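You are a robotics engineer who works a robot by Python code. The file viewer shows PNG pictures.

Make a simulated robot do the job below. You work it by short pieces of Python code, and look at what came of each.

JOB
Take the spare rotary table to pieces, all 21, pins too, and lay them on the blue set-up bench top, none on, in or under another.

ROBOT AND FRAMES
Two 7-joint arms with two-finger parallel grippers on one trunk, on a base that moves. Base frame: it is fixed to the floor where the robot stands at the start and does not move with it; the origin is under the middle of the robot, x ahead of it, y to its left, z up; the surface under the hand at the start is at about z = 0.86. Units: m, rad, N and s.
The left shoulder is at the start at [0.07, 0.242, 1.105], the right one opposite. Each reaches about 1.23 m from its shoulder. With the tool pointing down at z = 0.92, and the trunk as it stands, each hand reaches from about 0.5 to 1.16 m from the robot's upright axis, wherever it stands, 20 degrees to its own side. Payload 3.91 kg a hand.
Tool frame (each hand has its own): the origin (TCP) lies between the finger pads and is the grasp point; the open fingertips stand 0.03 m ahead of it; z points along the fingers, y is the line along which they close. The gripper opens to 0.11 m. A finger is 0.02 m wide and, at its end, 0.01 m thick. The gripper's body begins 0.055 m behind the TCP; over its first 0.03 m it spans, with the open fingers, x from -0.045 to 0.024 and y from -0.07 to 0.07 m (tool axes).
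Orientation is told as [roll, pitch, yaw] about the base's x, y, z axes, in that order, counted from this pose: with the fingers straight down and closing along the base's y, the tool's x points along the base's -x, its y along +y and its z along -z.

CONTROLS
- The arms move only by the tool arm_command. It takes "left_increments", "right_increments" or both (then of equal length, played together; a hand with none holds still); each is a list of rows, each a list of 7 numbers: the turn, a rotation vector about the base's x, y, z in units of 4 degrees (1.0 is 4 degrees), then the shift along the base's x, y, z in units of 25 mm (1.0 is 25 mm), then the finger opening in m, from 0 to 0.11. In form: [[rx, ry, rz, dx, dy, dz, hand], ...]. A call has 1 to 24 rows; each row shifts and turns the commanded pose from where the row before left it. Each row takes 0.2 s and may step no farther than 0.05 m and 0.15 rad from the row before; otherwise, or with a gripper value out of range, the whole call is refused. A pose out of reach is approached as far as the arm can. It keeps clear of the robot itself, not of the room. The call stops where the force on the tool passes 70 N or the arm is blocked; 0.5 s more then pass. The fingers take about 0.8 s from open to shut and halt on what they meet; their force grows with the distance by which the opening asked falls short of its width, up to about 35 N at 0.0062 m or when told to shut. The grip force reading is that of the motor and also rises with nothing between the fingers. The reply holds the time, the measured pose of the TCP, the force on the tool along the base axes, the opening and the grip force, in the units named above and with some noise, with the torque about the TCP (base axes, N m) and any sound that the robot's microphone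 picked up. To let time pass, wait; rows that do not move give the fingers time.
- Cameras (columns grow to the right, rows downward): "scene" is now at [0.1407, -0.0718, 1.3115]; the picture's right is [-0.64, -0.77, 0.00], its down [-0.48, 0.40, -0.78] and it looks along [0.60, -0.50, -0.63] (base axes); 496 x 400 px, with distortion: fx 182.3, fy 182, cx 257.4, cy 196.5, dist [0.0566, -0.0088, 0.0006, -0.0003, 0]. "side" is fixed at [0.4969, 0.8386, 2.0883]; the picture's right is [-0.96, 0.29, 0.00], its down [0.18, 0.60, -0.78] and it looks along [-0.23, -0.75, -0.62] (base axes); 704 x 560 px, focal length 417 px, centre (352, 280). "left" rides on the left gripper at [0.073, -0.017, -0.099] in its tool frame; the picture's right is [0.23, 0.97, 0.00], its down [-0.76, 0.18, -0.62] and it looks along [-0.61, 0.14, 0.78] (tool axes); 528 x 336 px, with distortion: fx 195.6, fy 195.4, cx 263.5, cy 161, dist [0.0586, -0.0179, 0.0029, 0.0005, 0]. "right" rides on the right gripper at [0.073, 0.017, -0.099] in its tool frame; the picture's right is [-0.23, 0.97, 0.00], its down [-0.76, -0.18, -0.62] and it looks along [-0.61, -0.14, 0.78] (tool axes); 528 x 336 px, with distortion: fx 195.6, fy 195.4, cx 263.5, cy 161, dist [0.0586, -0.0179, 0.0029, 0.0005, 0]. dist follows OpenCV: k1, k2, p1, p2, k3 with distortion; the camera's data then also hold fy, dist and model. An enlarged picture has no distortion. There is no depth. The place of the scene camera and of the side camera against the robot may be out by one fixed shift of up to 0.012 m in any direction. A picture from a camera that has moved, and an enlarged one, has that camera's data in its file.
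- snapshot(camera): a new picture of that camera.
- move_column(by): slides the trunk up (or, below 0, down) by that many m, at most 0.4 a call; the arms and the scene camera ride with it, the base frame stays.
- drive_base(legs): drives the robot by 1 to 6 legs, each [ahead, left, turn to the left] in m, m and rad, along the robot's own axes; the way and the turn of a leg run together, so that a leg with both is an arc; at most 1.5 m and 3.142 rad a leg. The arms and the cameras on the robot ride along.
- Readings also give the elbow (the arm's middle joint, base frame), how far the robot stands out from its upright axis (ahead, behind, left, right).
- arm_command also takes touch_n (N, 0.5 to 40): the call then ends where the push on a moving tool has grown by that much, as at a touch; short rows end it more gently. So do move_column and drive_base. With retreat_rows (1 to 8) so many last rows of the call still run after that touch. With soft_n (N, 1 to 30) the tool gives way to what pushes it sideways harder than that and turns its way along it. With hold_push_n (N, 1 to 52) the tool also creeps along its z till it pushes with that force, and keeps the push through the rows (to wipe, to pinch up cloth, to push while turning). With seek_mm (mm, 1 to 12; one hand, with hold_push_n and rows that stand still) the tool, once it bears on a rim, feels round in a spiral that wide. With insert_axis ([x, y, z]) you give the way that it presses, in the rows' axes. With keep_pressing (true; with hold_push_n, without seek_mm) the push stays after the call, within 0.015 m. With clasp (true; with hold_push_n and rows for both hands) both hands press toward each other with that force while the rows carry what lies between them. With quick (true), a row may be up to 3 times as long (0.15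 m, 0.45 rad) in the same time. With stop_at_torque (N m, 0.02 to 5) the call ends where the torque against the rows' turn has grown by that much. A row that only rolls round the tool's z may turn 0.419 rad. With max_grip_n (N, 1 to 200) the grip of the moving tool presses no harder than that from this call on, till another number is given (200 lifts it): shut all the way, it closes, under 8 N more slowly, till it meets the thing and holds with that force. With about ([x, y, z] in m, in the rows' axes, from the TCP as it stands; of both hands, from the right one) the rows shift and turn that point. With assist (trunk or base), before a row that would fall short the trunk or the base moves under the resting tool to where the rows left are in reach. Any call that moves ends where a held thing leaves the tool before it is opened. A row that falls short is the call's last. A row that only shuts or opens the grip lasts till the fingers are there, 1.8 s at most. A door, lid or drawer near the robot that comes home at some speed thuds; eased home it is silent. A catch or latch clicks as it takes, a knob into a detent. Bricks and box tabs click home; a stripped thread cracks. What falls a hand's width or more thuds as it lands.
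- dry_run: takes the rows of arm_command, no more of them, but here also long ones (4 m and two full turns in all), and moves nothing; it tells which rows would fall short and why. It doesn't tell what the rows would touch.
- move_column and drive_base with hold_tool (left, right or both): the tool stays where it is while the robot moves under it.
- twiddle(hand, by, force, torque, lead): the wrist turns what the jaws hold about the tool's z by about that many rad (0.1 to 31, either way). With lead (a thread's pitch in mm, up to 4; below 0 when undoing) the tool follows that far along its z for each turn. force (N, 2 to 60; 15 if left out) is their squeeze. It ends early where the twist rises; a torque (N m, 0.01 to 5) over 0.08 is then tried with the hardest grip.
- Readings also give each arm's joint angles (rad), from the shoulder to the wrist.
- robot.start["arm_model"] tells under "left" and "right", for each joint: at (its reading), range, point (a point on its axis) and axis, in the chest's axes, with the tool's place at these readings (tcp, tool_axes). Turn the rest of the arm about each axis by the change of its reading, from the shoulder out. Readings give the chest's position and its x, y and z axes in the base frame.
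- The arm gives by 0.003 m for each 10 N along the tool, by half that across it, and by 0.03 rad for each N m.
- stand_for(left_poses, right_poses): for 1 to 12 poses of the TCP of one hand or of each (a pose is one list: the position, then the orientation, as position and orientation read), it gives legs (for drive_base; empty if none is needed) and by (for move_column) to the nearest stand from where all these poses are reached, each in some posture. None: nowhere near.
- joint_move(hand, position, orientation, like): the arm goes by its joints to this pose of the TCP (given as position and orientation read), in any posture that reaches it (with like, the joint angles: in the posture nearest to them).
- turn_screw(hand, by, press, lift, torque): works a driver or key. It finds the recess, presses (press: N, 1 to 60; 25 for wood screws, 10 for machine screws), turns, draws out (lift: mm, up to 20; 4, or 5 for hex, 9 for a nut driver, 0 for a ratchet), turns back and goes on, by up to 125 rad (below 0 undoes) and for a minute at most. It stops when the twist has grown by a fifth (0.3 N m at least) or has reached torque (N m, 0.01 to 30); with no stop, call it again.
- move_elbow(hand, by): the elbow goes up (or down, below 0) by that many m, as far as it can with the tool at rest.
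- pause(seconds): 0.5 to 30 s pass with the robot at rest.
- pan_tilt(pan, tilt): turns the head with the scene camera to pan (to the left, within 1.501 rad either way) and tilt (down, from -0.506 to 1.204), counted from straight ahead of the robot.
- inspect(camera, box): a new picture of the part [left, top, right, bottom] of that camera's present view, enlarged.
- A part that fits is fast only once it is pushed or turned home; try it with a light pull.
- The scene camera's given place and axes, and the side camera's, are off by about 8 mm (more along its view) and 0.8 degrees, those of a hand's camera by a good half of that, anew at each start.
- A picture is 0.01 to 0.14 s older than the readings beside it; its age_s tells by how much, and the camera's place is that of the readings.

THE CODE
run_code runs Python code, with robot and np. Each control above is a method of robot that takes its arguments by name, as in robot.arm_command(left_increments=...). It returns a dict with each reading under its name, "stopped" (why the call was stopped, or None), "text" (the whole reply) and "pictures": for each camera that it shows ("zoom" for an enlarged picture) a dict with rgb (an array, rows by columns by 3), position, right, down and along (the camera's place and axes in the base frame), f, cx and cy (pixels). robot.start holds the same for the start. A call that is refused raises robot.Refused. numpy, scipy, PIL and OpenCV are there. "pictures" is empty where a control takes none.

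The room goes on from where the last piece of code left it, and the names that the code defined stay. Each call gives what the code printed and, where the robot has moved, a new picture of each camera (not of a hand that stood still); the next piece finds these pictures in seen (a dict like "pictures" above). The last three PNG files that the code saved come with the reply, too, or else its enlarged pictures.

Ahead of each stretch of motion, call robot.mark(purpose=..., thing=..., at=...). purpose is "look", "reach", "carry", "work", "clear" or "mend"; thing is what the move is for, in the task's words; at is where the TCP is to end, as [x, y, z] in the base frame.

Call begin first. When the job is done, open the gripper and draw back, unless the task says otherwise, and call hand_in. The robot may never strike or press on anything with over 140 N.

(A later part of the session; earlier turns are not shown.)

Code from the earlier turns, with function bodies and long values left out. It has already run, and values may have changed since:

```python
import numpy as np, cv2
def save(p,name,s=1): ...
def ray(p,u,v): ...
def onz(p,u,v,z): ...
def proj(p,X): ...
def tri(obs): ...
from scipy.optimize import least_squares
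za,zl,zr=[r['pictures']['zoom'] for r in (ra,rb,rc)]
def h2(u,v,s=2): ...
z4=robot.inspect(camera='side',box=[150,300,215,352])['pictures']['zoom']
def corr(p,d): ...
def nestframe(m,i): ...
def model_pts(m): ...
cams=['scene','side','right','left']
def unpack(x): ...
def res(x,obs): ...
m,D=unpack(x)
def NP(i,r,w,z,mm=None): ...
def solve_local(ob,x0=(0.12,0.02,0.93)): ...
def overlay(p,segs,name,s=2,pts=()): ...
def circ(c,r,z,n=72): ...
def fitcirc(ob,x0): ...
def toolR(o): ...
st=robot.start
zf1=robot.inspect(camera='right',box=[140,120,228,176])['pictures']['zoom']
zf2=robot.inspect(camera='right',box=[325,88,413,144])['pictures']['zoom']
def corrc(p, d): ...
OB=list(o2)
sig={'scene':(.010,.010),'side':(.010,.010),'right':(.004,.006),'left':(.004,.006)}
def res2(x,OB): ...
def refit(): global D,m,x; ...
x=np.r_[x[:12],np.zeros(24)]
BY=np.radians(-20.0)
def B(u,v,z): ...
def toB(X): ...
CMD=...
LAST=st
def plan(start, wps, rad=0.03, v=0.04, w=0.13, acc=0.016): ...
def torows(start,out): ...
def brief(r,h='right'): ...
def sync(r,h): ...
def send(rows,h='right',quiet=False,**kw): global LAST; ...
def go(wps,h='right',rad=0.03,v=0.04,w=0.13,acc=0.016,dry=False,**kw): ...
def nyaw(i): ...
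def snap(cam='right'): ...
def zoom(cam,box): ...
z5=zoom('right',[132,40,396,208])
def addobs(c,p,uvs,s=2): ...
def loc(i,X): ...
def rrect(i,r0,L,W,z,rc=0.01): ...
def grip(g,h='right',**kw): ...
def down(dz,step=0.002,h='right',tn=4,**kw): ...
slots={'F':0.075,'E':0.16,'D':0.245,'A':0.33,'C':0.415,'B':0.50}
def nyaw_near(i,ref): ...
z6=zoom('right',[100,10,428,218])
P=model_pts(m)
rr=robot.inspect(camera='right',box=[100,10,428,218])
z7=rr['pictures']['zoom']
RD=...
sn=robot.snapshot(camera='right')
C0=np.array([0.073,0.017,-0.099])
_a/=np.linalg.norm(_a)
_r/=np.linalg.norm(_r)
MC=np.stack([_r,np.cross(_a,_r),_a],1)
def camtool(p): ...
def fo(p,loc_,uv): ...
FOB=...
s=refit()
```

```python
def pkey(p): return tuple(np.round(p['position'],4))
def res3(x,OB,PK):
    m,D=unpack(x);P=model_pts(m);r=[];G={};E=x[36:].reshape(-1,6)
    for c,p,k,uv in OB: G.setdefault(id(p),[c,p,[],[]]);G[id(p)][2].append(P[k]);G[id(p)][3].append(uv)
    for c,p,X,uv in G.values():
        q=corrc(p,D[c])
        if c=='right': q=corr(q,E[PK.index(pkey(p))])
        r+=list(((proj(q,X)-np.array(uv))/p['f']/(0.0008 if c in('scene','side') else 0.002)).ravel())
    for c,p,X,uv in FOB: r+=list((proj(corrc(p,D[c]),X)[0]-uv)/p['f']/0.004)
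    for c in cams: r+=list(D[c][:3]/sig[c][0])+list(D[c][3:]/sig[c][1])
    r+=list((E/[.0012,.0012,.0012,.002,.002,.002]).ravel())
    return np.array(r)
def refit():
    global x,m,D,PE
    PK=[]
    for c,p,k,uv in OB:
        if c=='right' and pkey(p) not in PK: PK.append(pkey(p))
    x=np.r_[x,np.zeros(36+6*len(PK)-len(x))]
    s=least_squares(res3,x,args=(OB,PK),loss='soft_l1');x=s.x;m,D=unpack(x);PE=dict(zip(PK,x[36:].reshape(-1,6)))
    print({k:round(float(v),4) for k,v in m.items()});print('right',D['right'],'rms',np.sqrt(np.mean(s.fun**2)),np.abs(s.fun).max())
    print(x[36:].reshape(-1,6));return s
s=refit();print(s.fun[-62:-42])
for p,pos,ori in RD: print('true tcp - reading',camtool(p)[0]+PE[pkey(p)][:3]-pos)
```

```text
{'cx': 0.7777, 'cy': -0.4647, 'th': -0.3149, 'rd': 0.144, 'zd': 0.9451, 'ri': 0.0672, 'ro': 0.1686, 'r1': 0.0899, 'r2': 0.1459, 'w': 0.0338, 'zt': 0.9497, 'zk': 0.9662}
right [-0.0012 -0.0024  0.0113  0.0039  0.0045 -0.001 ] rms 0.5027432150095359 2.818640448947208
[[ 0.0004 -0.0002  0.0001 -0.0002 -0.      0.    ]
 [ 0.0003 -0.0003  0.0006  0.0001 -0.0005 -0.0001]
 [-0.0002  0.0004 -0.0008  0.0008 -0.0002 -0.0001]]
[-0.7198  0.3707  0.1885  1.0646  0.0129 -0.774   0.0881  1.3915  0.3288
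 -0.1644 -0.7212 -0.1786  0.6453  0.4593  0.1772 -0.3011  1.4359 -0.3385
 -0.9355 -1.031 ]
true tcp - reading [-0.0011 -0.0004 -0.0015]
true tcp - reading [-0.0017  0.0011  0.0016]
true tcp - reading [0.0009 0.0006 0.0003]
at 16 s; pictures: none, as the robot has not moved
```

```python
def finddot(i,p=None):
    # local shift of the dial seen from the present hand pose
    full=snap();uv=proj(corrc(full,D['right']),NP(i,m['rd'],0,m['zd']))[0]
    z=zoom('right',[uv[0]-44,max(0,uv[1]-28),uv[0]+44,max(0,uv[1]-28)+56]);Z=corrc(z,D['right'])
    im=np.asarray(z['rgb']).astype(float);g=(im[...,1]>im[...,0]*1.25+3)&(im[...,1]>im[...,2]*1.1)
    n,lab,stt,cen=cv2.connectedComponentsWithStats((~g).astype(np.uint8))
    e=proj(Z,NP(i,m['rd'],0,m['zd']))[0]
    c=[(np.linalg.norm(cen[k]-e),k) for k in range(1,n) if 150<stt[k,4]<5000]
    d,k=min(c);X=onz(Z,*cen[k],m['zd']);sh=X-NP(i,m['rd'],0,m['zd'])
    off=CMD['right']['p']-camtool(full)[0]
    print('dot shift',sh*1000,'cmd-camtcp',off*1000,'area',stt[k,4])
    assert np.linalg.norm(sh)<0.005
    return sh+np.r_[off[:2],0]
def take_product(i,nxt,label,nlabel,u=0.095):
    sh=finddot(i);yw=nyaw(i)
    g0=NP(i,0.118,0,0.963)+sh
    r=go([(g0,yw,0.075)],v=0.025);r=grip(0.0,max_grip_n=20)
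    assert 0.05<r['right_gripper_width']<0.057
    tgt=B(u,slots[i],0.8955);robot.mark(purpose='carry',thing=label,at=list(map(float,tgt)))
    up=g0+[0,0,0.072];over=B(u+0.015,slots[i],1.02)
    r=go([(up,yw,0.0),(over,BY,0.0),(B(u,slots[i],0.93),BY,0.0),(tgt,BY,0.0)],rad=[0.04,0.06,0.02])
    assert not r['stopped'] and r['right_gripper_width']>0.05
    r=down(0.012);assert r['stopped'] and abs(r['right_position'][2]-0.8915)<0.004
    robot.mark(purpose='clear',thing=label,at=list(map(float,B(u,slots[i],0.95))))
    r=grip(0.075,quiet=True)
    if nxt:
        robot.mark(purpose='reach',thing=nlabel,at=list(map(float,NP(nxt,0.118,0,0.963))))
        r=go([(B(u,slots[i],0.93),BY,0.075),(B(u+0.02,slots[i],1.035),BY+0.15*(nyaw(nxt)-BY),0.075),(NP(nxt,0.118,0,1.035),nyaw(nxt),0.075),(NP(nxt,0.118,0,1.008),nyaw(nxt),0.075)],rad=[0.02,0.07,0.02])
take_product('E','F','second workpiece','third workpiece')
```

```text
dot shift [ 0.4541 -0.7276  0.    ] cmd-camtcp [-1.3056 -1.5336 -0.7952] area 955
t 17.7 pos [0.7527, -0.3503, 0.9622] ori [0.001, 0.007, -1.369] F [-0.8, 0.2, -0.9] T [0.0, -0.01, 0.0] w 0.0753 gf 0.0 stop None []
t 19.8 pos [0.7532, -0.3499, 0.9619] ori [0.0, -0.003, -1.365] F [-0.1, 0.3, -0.7] T [-0.01, -0.01, 0.01] w 0.0535 gf 17.0 stop None []
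t 23.0 pos [0.5227, -0.2545, 0.8939] ori [0.001, 0.002, -0.356] F [-0.2, -0.3, -0.2] T [-0.01, 0.0, 0.0] w 0.0535 gf 16.9 stop None []
t 24.4 pos [0.5219, -0.2549, 0.8887] ori [0.0, 0.002, -0.355] F [0.9, -0.5, 0.4] T [-0.01, 0.04, -0.01] w 0.0533 gf 21.0 stop stopped in row 4 (right hand): the force on the tool changed by as much as was asked; the commanded pose now lies on the row's line, as far along as the tool got []
t 29.6 pos [0.8659, -0.3848, 1.0084] ori [0.002, -0.002, -2.41] F [0.0, -0.2, -0.1] T [0.0, 0.0, 0.0] w 0.0751 gf 0.1 stop None []
at 30 s; pictures: scene, right, side, 036_zoom.png
```

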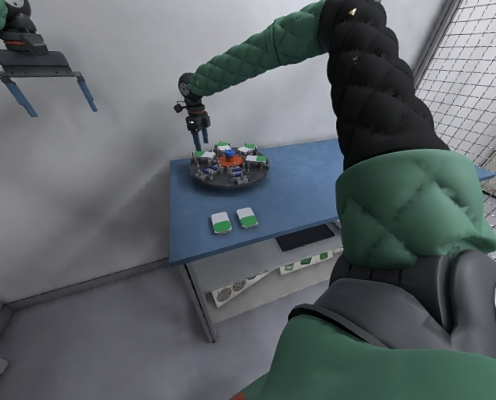

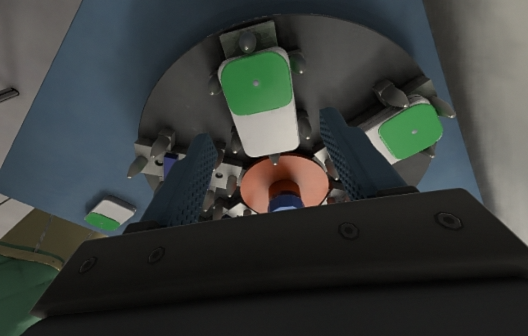

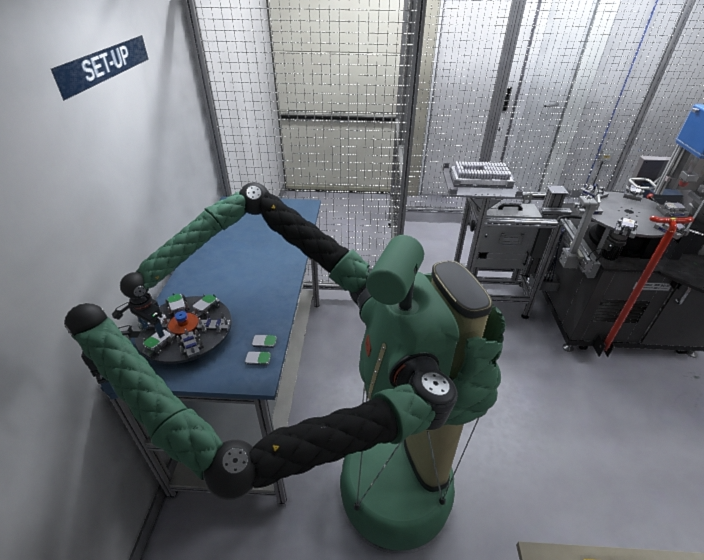

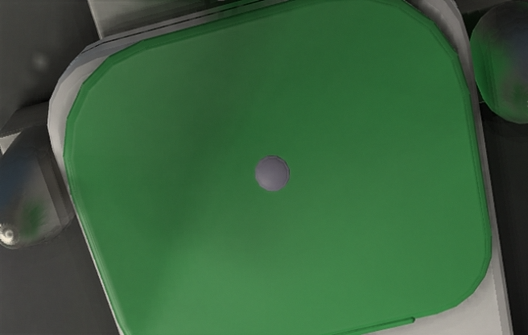

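```python
take_product('F','A','third workpiece','fourth workpiece')
take_product('A','C','fourth workpiece','fifth workpiece')
```

```text
dot shift [-1.4235  0.3309  0.    ] cmd-camtcp [ 0.0974 -0.6424 -1.5984] area 973
t 30.6 pos [0.8636, -0.3857, 0.9619] ori [0.002, -0.002, -2.408] F [-0.7, 0.1, -0.2] T [-0.01, -0.02, 0.01] w 0.0751 gf 0.0 stop None []
t 32.3 pos [0.8638, -0.3854, 0.9624] ori [0.0, -0.002, -2.408] F [0.9, -1.2, 0.0] T [-0.03, -0.02, -0.01] w 0.0532 gf 17.7 stop None []
t 37.2 pos [0.5509, -0.1754, 0.8986] ori [0.0, 0.003, -0.347] F [1.0, 0.5, 0.3] T [-0.03, -0.01, -0.04] w 0.0536 gf 20.4 stop None []
t 38.6 pos [0.5502, -0.1749, 0.8907] ori [0.0, 0.001, -0.347] F [0.6, -0.2, 1.8] T [-0.05, -0.03, 0.01] w 0.0536 gf 20.7 stop stopped in row 5 (right hand): the force on the tool changed by as much as was asked; the commanded pose now lies on the row's line, as far along as the tool got []
t 43.5 pos [0.8901, -0.4991, 1.0076] ori [0.005, 0.004, -0.311] F [0.7, -0.5, -0.4] T [-0.01, 0.0, -0.03] w 0.0754 gf 0.0 stop None []
dot shift [0.1247 0.2605 0.    ] cmd-camtcp [-0.7568 -0.8663  0.4477] area 551
t 45.2 pos [0.889, -0.5027, 0.9643] ori [0.005, 0.004, -0.311] F [-0.5, 0.0, 0.7] T [0.0, 0.01, 0.01] w 0.0754 gf 0.1 stop None []
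t 47.1 pos [0.8904, -0.5014, 0.9635] ori [0.0, 0.005, -0.31] F [0.1, 0.6, 1.0] T [0.0, -0.02, -0.01] w 0.0534 gf 17.0 stop None []
t 51.4 pos [0.4629, -0.416, 0.897] ori [0.001, 0.005, -0.344] F [-0.3, 0.2, -0.2] T [0.04, 0.03, 0.04] w 0.0534 gf 17.3 stop None []
t 52.9 pos [0.4654, -0.4158, 0.8899] ori [0.001, 0.005, -0.344] F [-0.6, 0.1, 0.0] T [0.02, 0.01, 0.01] w 0.0534 gf 16.8 stop stopped in row 5 (right hand): the force on the tool changed by as much as was asked; the commanded pose now lies on the row's line, as far along as the tool got []
t 57.9 pos [0.6897, -0.5425, 1.0101] ori [-0.005, 0.004, -2.41] F [-0.4, 0.5, 0.2] T [-0.01, 0.01, 0.04] w 0.0754 gf 0.0 stop None []
at 58 s; pictures: scene, right, side, 045_zoom.png, 053_zoom.png
```

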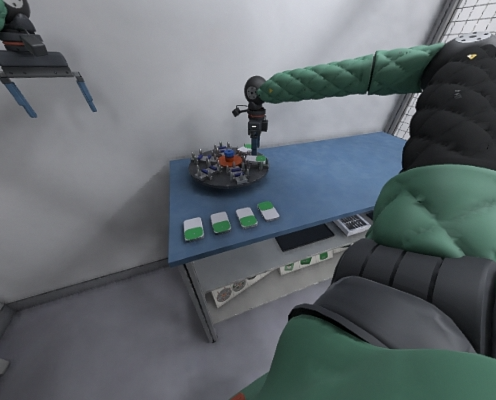

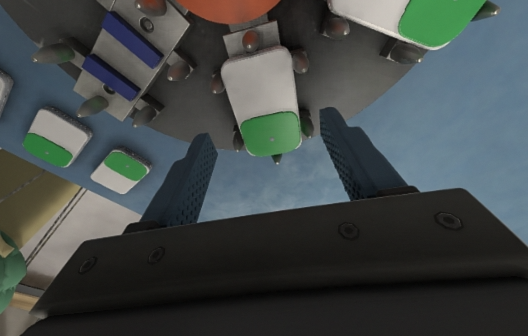

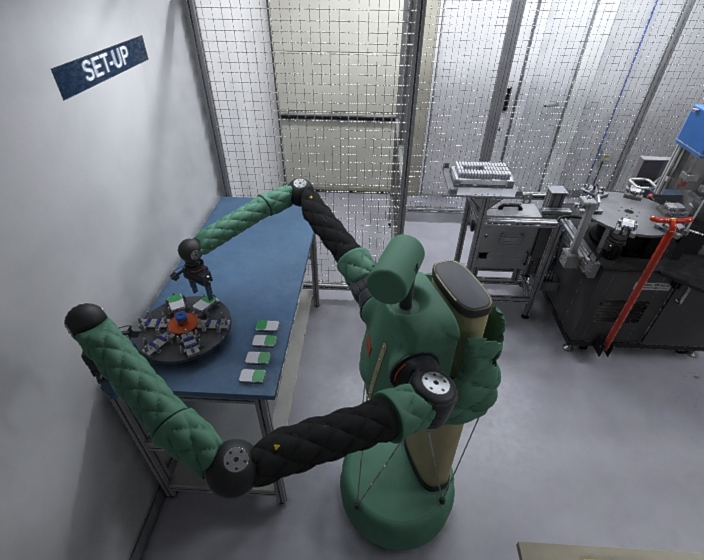

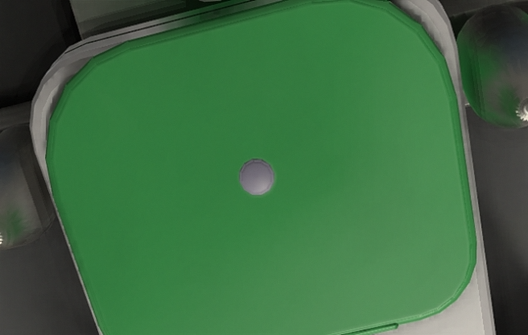

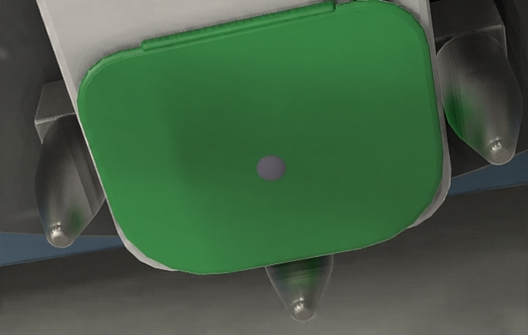

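```python
zA=zoom('right',[60,0,260,127]);save(zA,'a.png',2)
take_product('C','B','fifth workpiece','sixth workpiece')
zB=zoom('right',[60,0,460,200]);save(zB,'b.png',2)
take_product('B',None,'sixth workpiece',None)
zC=zoom('side',[133,285,243,372]);save(zC,'c.png',2)
```

```text
dot shift [-0.3469 -0.6528  0.    ] cmd-camtcp [ 1.224   0.0226 -1.1257] area 551
t 58.9 pos [0.6887, -0.5432, 0.9645] ori [-0.005, 0.004, -2.408] F [-0.2, 0.6, 0.6] T [0.04, -0.02, 0.0] w 0.0754 gf 0.1 stop None []
t 61.0 pos [0.6881, -0.5436, 0.9638] ori [0.001, 0.002, -2.415] F [0.5, -0.4, 1.2] T [0.04, 0.0, 0.02] w 0.0534 gf 20.9 stop None []
t 65.7 pos [0.4331, -0.4952, 0.8979] ori [0.0, -0.001, -0.353] F [-0.3, 0.4, -0.3] T [0.02, 0.02, -0.03] w 0.0534 gf 20.3 stop None []
t 67.3 pos [0.4338, -0.4946, 0.8911] ori [0.002, 0.0, -0.355] F [-0.2, 0.2, -0.2] T [0.0, 0.03, -0.03] w 0.0534 gf 20.4 stop stopped in row 5 (right hand): the force on the tool changed by as much as was asked; the commanded pose now lies on the row's line, as far along as the tool got []
t 71.6 pos [0.8022, -0.5791, 1.0088] ori [0.0, 0.001, -1.358] F [0.2, 0.6, 0.1] T [-0.02, 0.0, 0.02] w 0.0757 gf 0.0 stop None []
dot shift [-1.2332  0.5381  0.    ] cmd-camtcp [ 1.4346 -1.4072  0.612 ] area 536
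t 72.6 pos [0.8016, -0.5808, 0.9629] ori [0.0, 0.001, -1.358] F [-0.5, -0.1, 0.2] T [0.0, 0.02, 0.03] w 0.0757 gf 0.1 stop None []
t 74.2 pos [0.8041, -0.5807, 0.963] ori [0.002, 0.001, -1.356] F [0.2, 0.6, 1.3] T [0.01, -0.01, 0.04] w 0.0534 gf 17.4 stop None []
t 77.8 pos [0.4042, -0.5751, 0.8941] ori [0.002, 0.004, -0.353] F [0.3, 0.5, 0.4] T [0.01, 0.01, 0.02] w 0.0534 gf 17.5 stop None []
t 79.3 pos [0.4035, -0.5763, 0.8902] ori [0.002, 0.002, -0.353] F [0.9, 0.5, -0.4] T [0.02, -0.03, -0.02] w 0.0534 gf 17.5 stop stopped in row 5 (right hand): the force on the tool changed by as much as was asked; the commanded pose now lies on the row's line, as far along as the tool got []
at 80 s; pictures: scene, right, side, a.png, b.png, c.png
```

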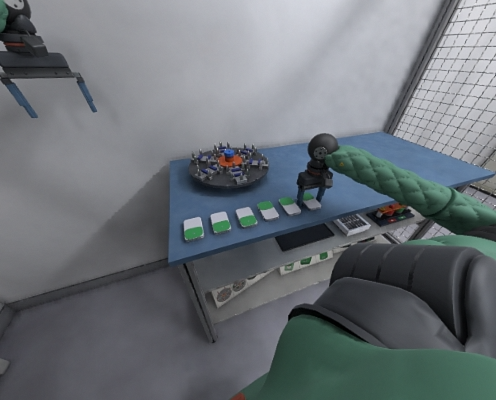

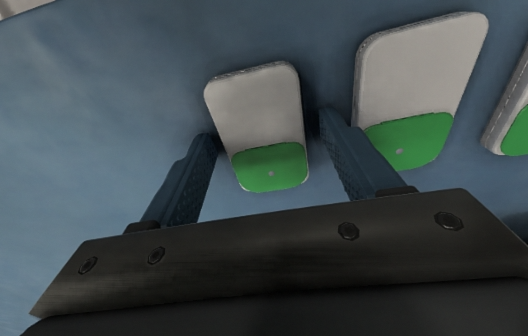

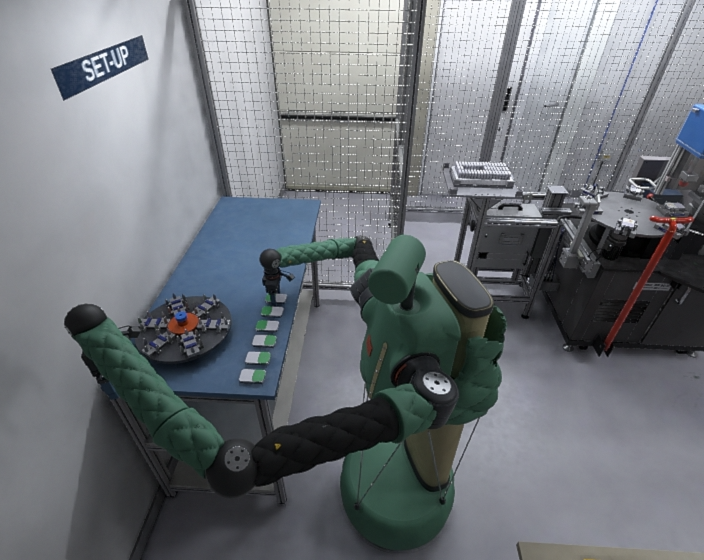

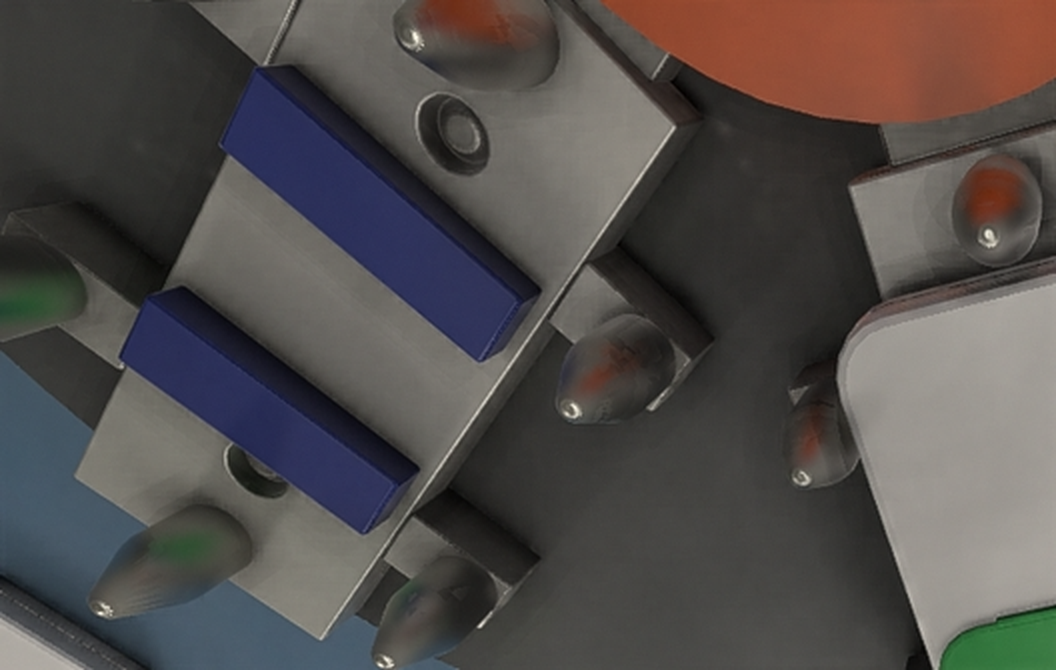

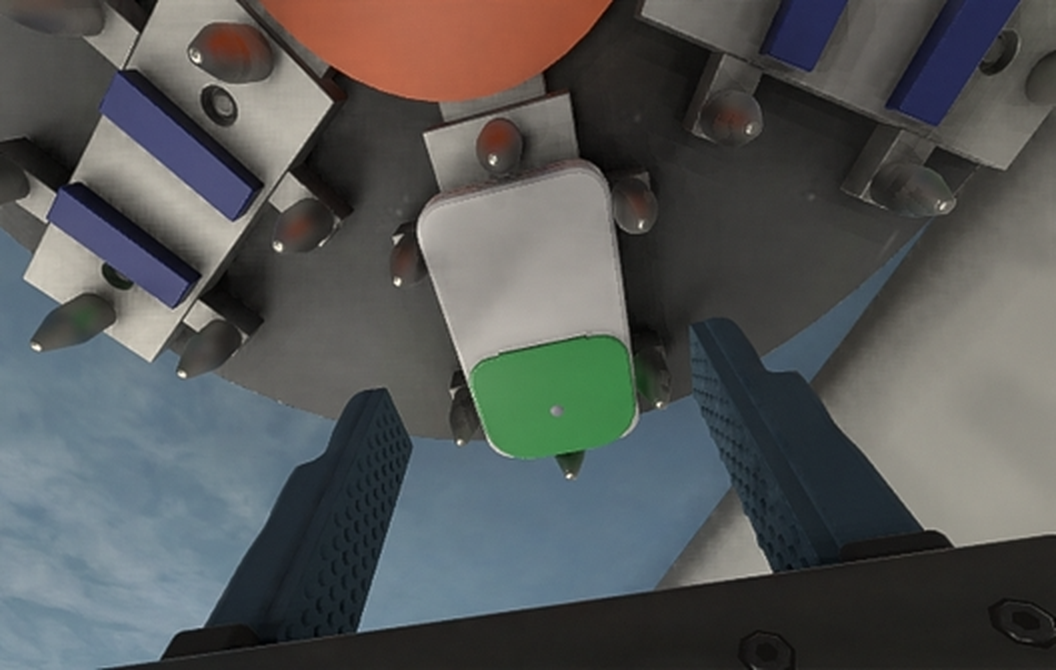

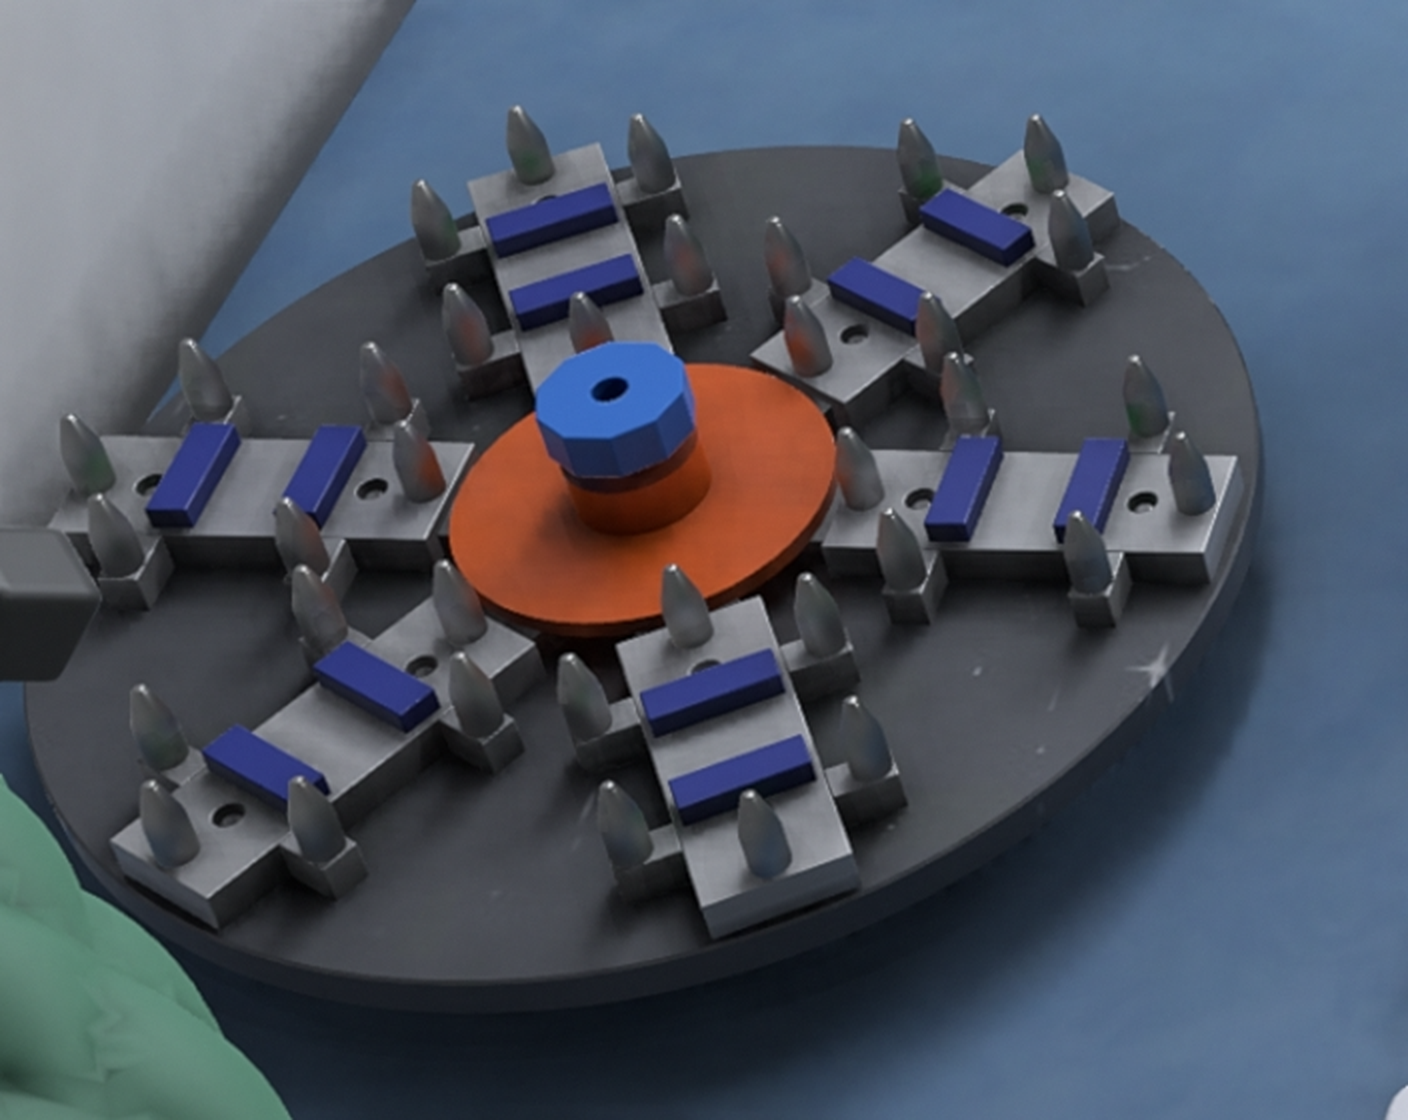

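```python
Z4=corrc(z4,D['side']);c=np.array([m['cx'],m['cy']])
for uv in [(541,368),(552,318),(605,272),(667,246),(735,248),(785,280),(788,326),(740,378),(665,410),(585,406)]:
    X=onz(Z4,*h2(*uv),m['zk']);d=X[:2]-c;print(np.hypot(*d).round(4),np.degrees(np.arctan2(d[1],d[0])).round(1),(np.degrees(np.arctan2(d[1],d[0]))%36).round(1))
def zbelow(p,uvt,uvb,zt):
    X=onz(p,*uvt,zt);s=least_squares(lambda z:proj(p,[X[0],X[1],z[0]])[0]-uvb,[zt-0.01]);return s.x[0]
for a,b in [((585,406),(612,472)),((665,410),(683,472)),((740,378),(760,444)),((788,326),(808,390))]: print(zbelow(Z4,h2(*a),h2(*b),m['zk']))
zk=zoom('scene',[217,143,243,168]);save(zk,'a.png',2)
print(LAST['right_elbow'],LAST['right_joint angles'])
print('disc',fitcirc([(Z4,h2(*u)) for u in [(395,550),(430,660),(600,718),(1045,430),(1000,330),(830,284),(480,410),(1000,560)]],(0.05,0.93)))
print('boss base',fitcirc([(Z4,h2(*u)) for u in [(610,535),(680,571),(760,556),(820,510),(835,475)]],(0.02,0.94)))
```

```text
0.0216 14.4 14.4
0.0207 -21.5 14.5
0.0204 -59.1 12.9
0.0215 -90.2 17.8
0.021 -124.1 19.9
0.0213 -163.5 16.5
0.022 162.6 18.6
0.0223 125.5 17.5
0.0229 90.8 18.8
0.0221 53.3 17.3
0.9496685876237368
0.9512125726285886
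0.9501121283800428
0.9505022357105886
[-0.0496, -0.7462, 0.9451] [-0.752, 1.138, 0.92, 2.367, -1.712, 1.869, -2.34]
disc (array([0.0566, 0.9234]), np.float64(0.0010938138202427894))
boss base (array([0.0198, 0.9243]), np.float64(0.00034988365859087503))
at 80 s; pictures: a.png
```

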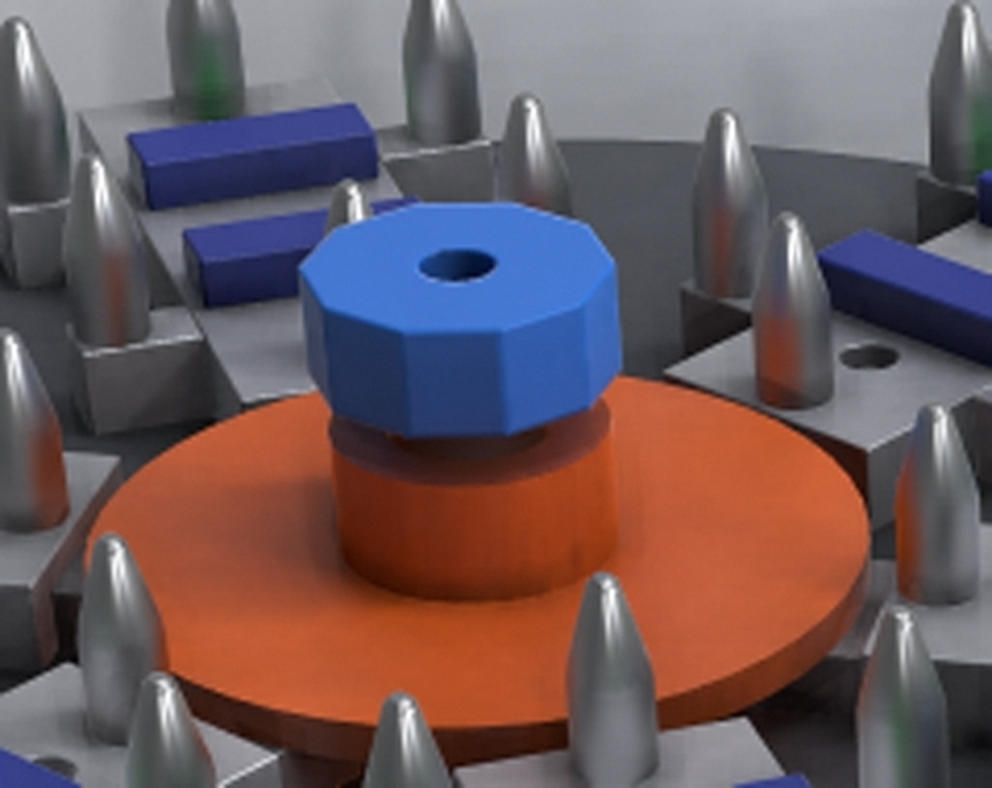

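```python
KY=np.radians(-127);K0=np.array([m['cx'],m['cy'],0])
robot.mark(purpose='reach',thing='blue clamp nut',at=[float(m['cx']),float(m['cy']),0.978])
r=go([(B(0.095,0.5,0.93),BY,0.075),(B(0.115,0.5,1.04),BY-0.3,0.075),(K0+[0,0,1.04],KY,0.062),(K0+[0,0,1.012],KY,0.062)],rad=[0.02,0.07,0.02])
print(r['right_elbow'],r['right_joint angles'])
z8=zoom('right',[176,60,352,172]);Z=corrc(z8,D['right'])
dec=np.array([[m['cx']+0.0216*np.cos(a),m['cy']+0.0216*np.sin(a),m['zk']] for a in np.radians(17+36*np.arange(11))])
overlay(Z,[dec,circ(c,0.005,m['zk'])],'a.png',2,list(model_pts(m).values()))
print(CMD['right']['p']-camtool(z8)[0])
```

```text
t 84.6 pos [0.7794, -0.4619, 1.0105] ori [0.0, 0.002, -2.212] F [-0.1, 0.1, -0.1] T [-0.04, 0.01, -0.02] w 0.0623 gf 0.0 stop None []
[0.3281, -0.6841, 1.2888] [-0.873, 2.136, 0.82, 1.717, -1.246, 1.388, -0.384]
[-0.0018 -0.0025  0.0024]
at 85 s; pictures: scene, right, side, a.png
```

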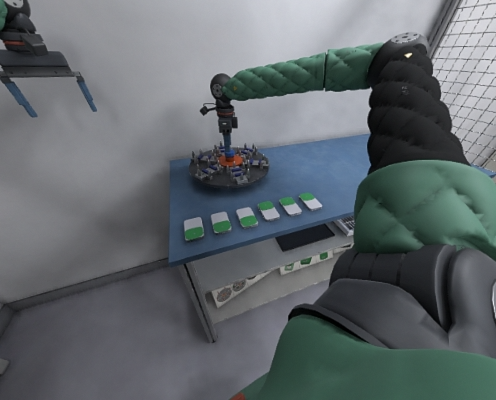

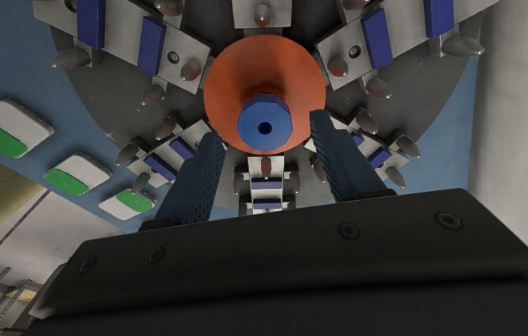

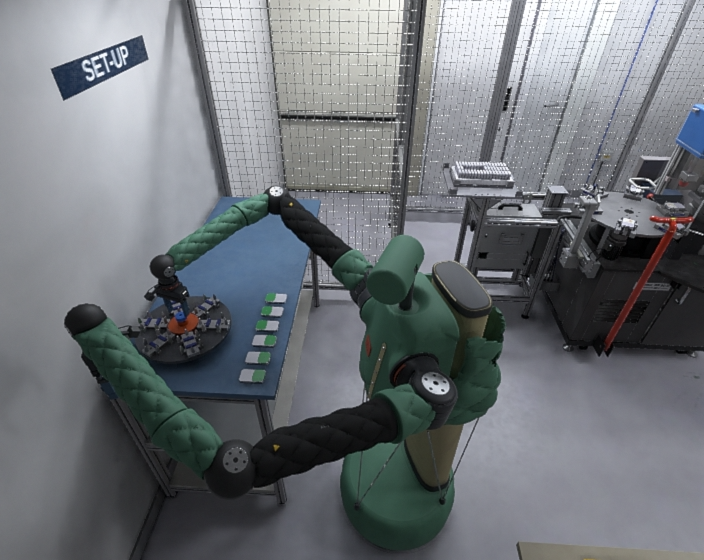

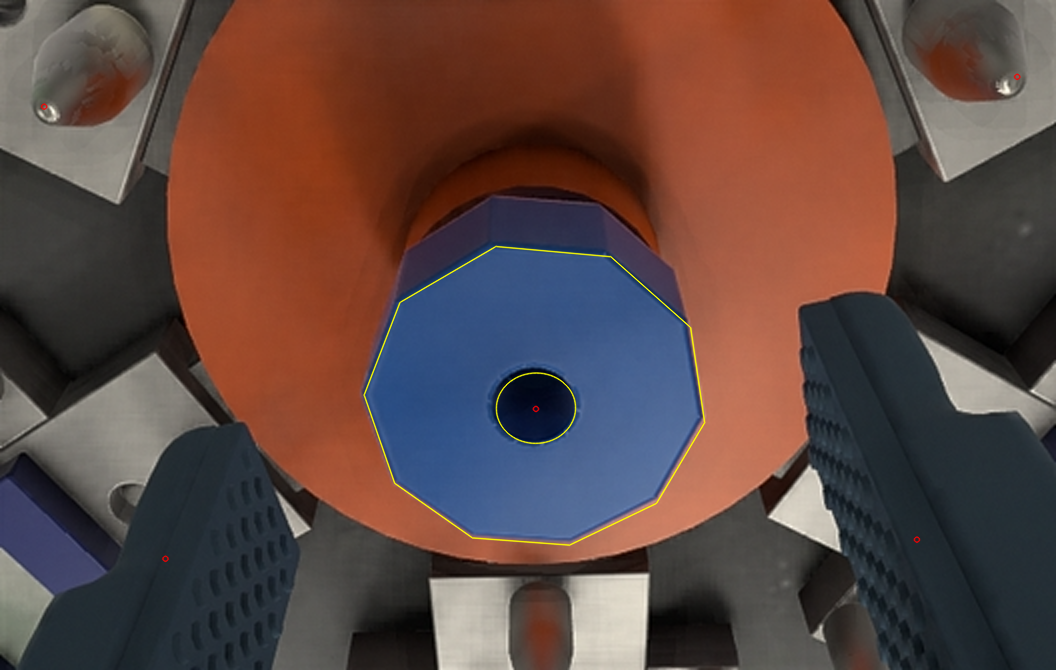

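```python
off=CMD['right']['p']-camtool(z8)[0]
r=go([(K0+[0,0,0.978]+off*[1,1,0.7],KY,0.062)],v=0.025)
r=grip(0.0,max_grip_n=200)
robot.mark(purpose='work',thing='blue clamp nut',at=[float(m['cx']),float(m['cy']),0.978])
r=send([[0,0,1.0,0,0,0,0.0]]*6,stop_at_torque=1.2)
print(r['text'])
zC2=zoom('side',[133,285,243,372]);overlay(corrc(zC2,D['side']),[],'a.png',1,list(model_pts(m).values()))
z9=zoom('right',[100,0,428,208]);overlay(corrc(z9,D['right']),[],'b.png',2,list(model_pts(m).values()))
```

```text
t 85.6 pos [0.777, -0.4663, 0.9779] ori [0.0, 0.002, -2.212] F [-0.5, 0.4, 0.1] T [0.01, -0.03, 0.0] w 0.0623 gf 0.1 stop None []
t 86.6 pos [0.777, -0.4661, 0.978] ori [-0.001, 0.002, -2.212] F [-3.1, 0.8, 0.1] T [-0.03, 0.05, -0.01] w 0.0408 gf 35.4 stop None []
t 88.1 pos [0.7773, -0.4663, 0.9781] ori [0.001, 0.003, -1.795] F [4.5, 3.1, 0.2] T [-0.03, -0.15, -0.05] w 0.0408 gf 34.6 stop None []
time_s: 88.1
left_position: [0.8904, -0.0307, 1.1822]
left_orientation: [0.002, 0.003, 0.0]
left_force: [0.5, -0.5, -0.3]
left_wrist_torque: [0.01, -0.01, -0.06]
left_gripper_width: 0.1099
left_grip_force: 0.1
left_joint angles: [1.765, 0.267, -1.33, 1.229, -1.494, 1.901, -2.145]
left_elbow: [0.5925, 0.3465, 1.2153]
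right_position: [0.7773, -0.4663, 0.9781]
right_orientation: [0.001, 0.003, -1.795]
right_force: [4.5, 3.1, 0.2]
right_wrist_torque: [-0.03, -0.15, -0.05]
right_gripper_width: 0.0408
right_grip_force: 34.6
right_joint angles: [-0.873, 2.142, 0.759, 1.73, -1.248, 1.323, -0.803]
right_elbow: [0.3324, -0.6843, 1.2854]
right joints allow a turn about the tool's z of: [4.014, -2.094]
trunk travel left (down, up): [-0.549, 0.391]
robot x, y, heading: [0.0016, 0.0007, -0.001]
stands out: [0.953, 0.27, 0.439, 0.785]
chest position: [0.0123, -0.0042, 1.103]
chest axes: [[0.9999, 0.0001, -0.0111], [-0.0001, 1.0, 0.0032], [0.0111, -0.0032, 0.9999]]
head pan, tilt: [-0.689, 0.668]
at 88 s; pictures: scene, right, side, a.png, b.png
```

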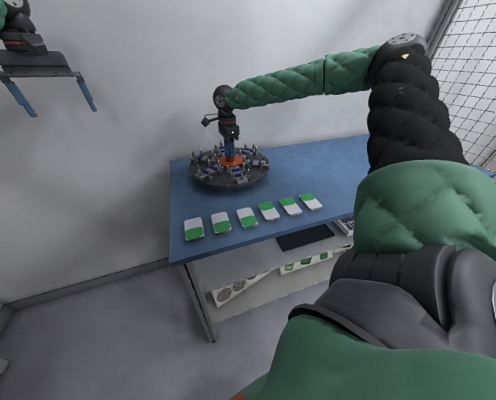

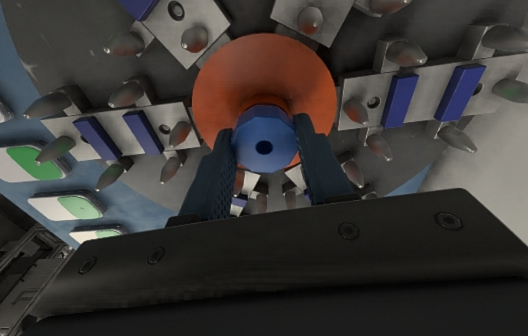

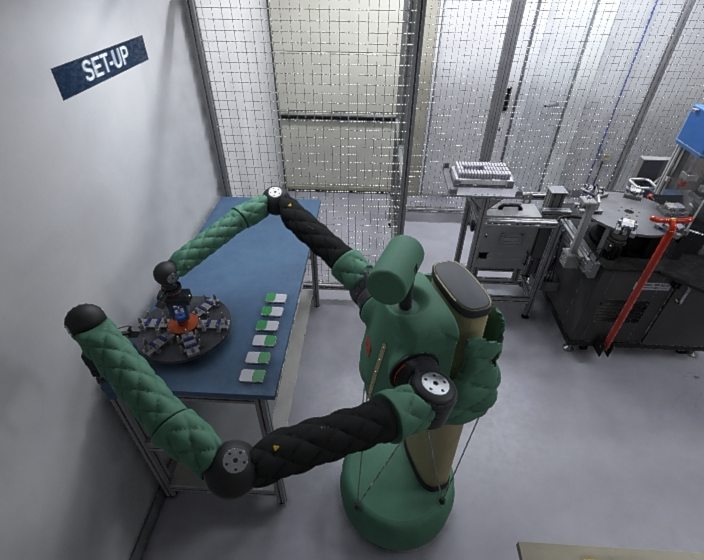

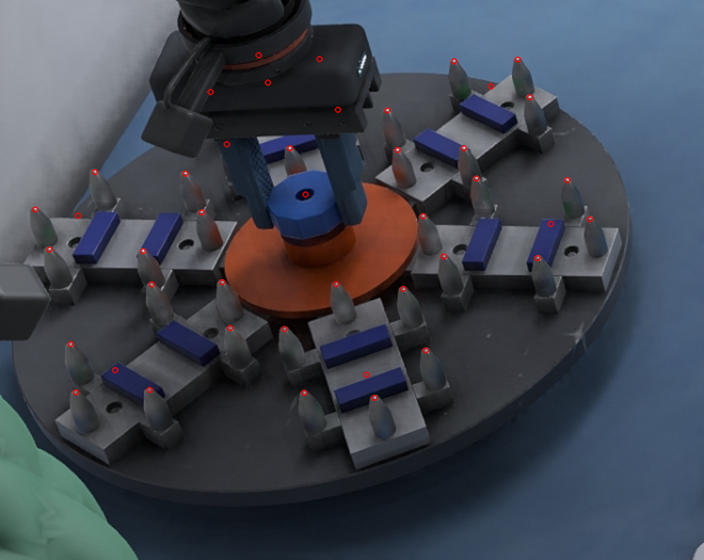

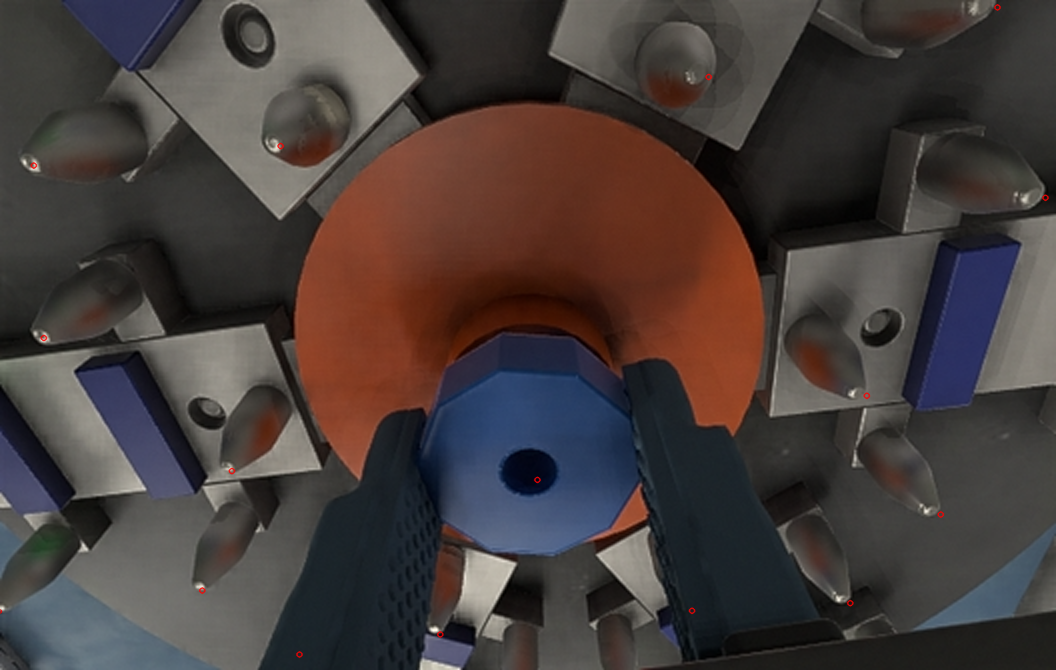

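```python
r=robot.twiddle(hand='right',by=-15,force=20,lead=-1.5);LAST=r
print(r['text']);sync(r,'right')
zk=zoom('scene',[212,135,252,172]);overlay(corrc(zk,D['scene']),[circ(c,0.0216,m['zk']),circ(c,0.0216,0.950)],'a.png',2,list(model_pts(m).values()))
```

```text
time_s: 149.1
left_position: [0.888, -0.0284, 1.1812]
left_orientation: [0.002, 0.003, 0.0]
left_force: [-0.3, 0.8, -0.2]
left_mean force: [0.02, -0.23, -0.14]
left_wrist_torque: [0.0, -0.01, 0.02]
left_gripper_width: 0.1099
left_grip_force: 0.1
left_joint angles: [1.763, 0.267, -1.33, 1.232, -1.494, 1.901, -2.143]
left_elbow: [0.5876, 0.3505, 1.2159]
right_position: [0.7768, -0.4644, 0.9823]
right_orientation: [-0.004, -0.006, -0.056]
right_force: [0.2, 0.2, 0.4]
right_mean force: [0.27, -0.51, 0.27]
right_wrist_torque: [-0.01, 0.01, -0.03]
right_gripper_width: 0.0622
right_grip_force: 0.1
right_joint angles: [-0.771, 2.213, 0.597, 1.731, -1.169, 1.234, -2.573]
right_elbow: [0.3283, -0.667, 1.3279]
trunk travel left (down, up): [-0.549, 0.391]
robot x, y, heading: [0.0016, 0.0007, -0.001]
stands out: [0.952, 0.27, 0.44, 0.766]
chest position: [0.0105, -0.0045, 1.1035]
chest axes: [[0.9999, 0.0, -0.0105], [0.0, 1.0, 0.0032], [0.0105, -0.0032, 0.9999]]
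head pan, tilt: [-0.689, 0.668]
fingers rolled: -14.312
strokes: 6
at 149 s; pictures: scene, right, side, a.png
```

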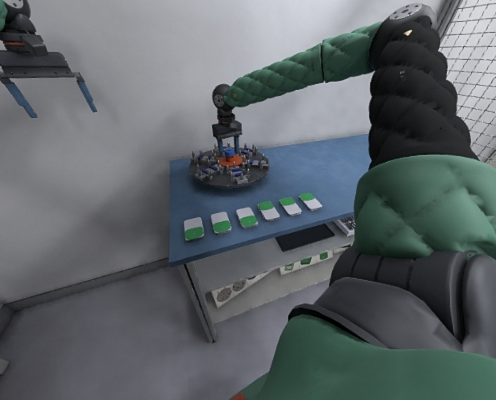

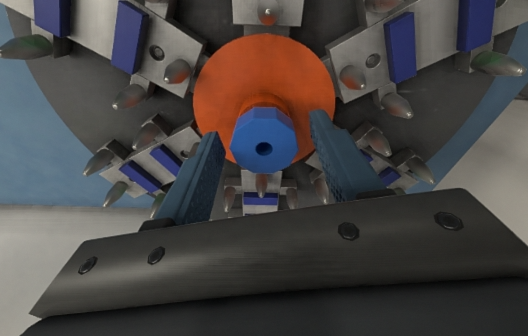

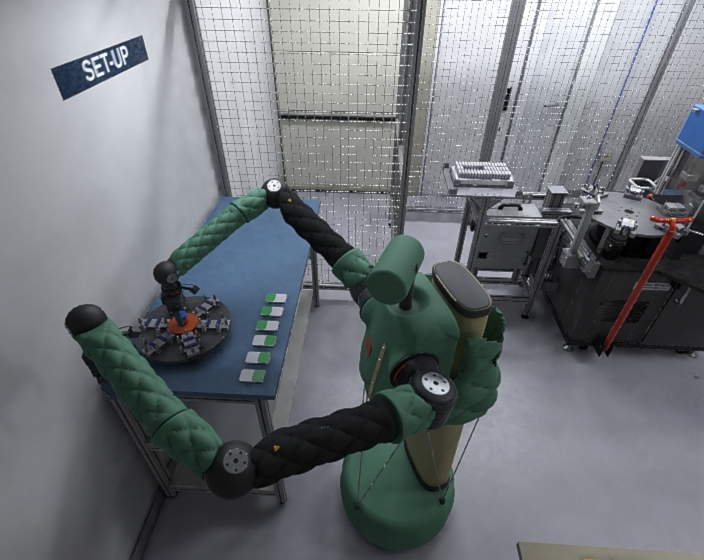

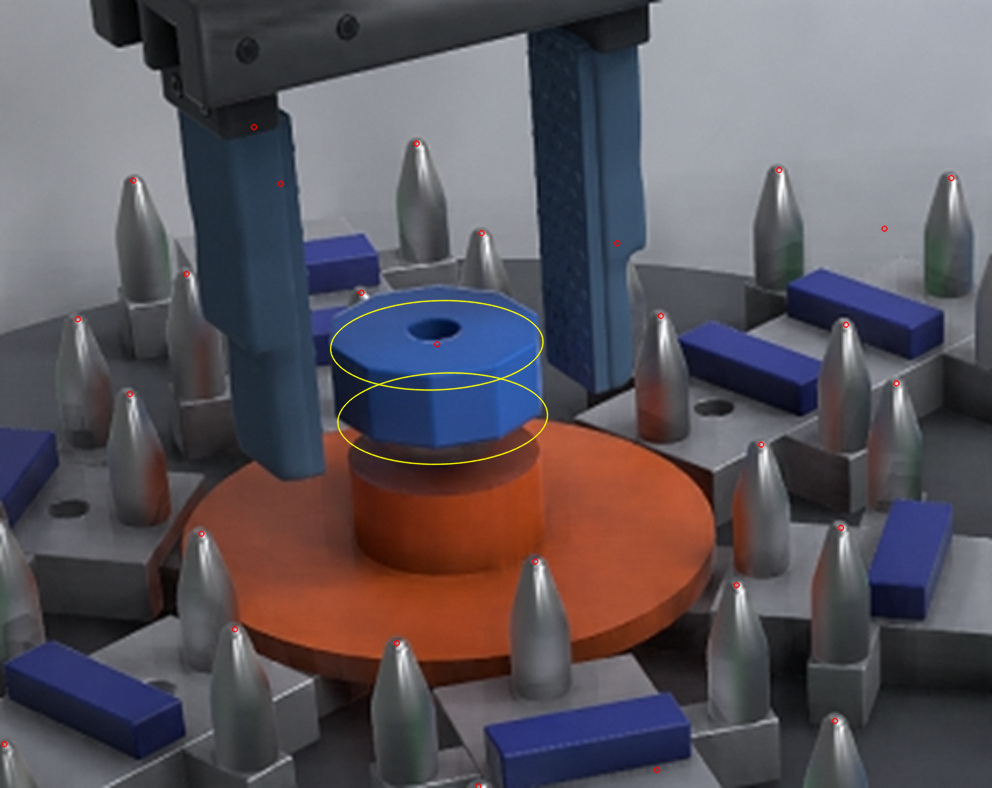

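```python
r=robot.twiddle(hand='right',by=-31,force=20,lead=-1.5);LAST=r
print('\n'.join(l for l in r['text'].split('\n') if not l.startswith('left')));sync(r,'right')
zk=zoom('scene',[212,135,252,172]);overlay(corrc(zk,D['scene']),[circ(c,0.0216,m['zk']),circ(c,0.0216,0.950)],'a.png',2)
```

```text
time_s: 221.8
right_position: [0.7766, -0.4644, 0.986]
right_orientation: [-0.007, -0.005, -0.06]
right_force: [-0.9, 0.3, 0.5]
right_mean force: [-0.23, 0.21, 0.07]
right_wrist_torque: [0.0, 0.02, -0.02]
right_gripper_width: 0.0611
right_grip_force: 0.0
right_joint angles: [-0.764, 2.218, 0.592, 1.73, -1.164, 1.237, -2.571]
right_elbow: [0.3296, -0.6624, 1.3335]
trunk travel left (down, up): [-0.549, 0.391]
robot x, y, heading: [0.0016, 0.0007, -0.001]
stands out: [0.952, 0.27, 0.441, 0.764]
chest position: [0.0105, -0.0045, 1.1035]
chest axes: [[0.9999, 0.0, -0.0105], [0.0, 1.0, 0.0032], [0.0105, -0.0032, 0.9999]]
head pan, tilt: [-0.689, 0.668]
fingers rolled: -15.708
strokes: 6
at 222 s; pictures: scene, right, side, a.png
```

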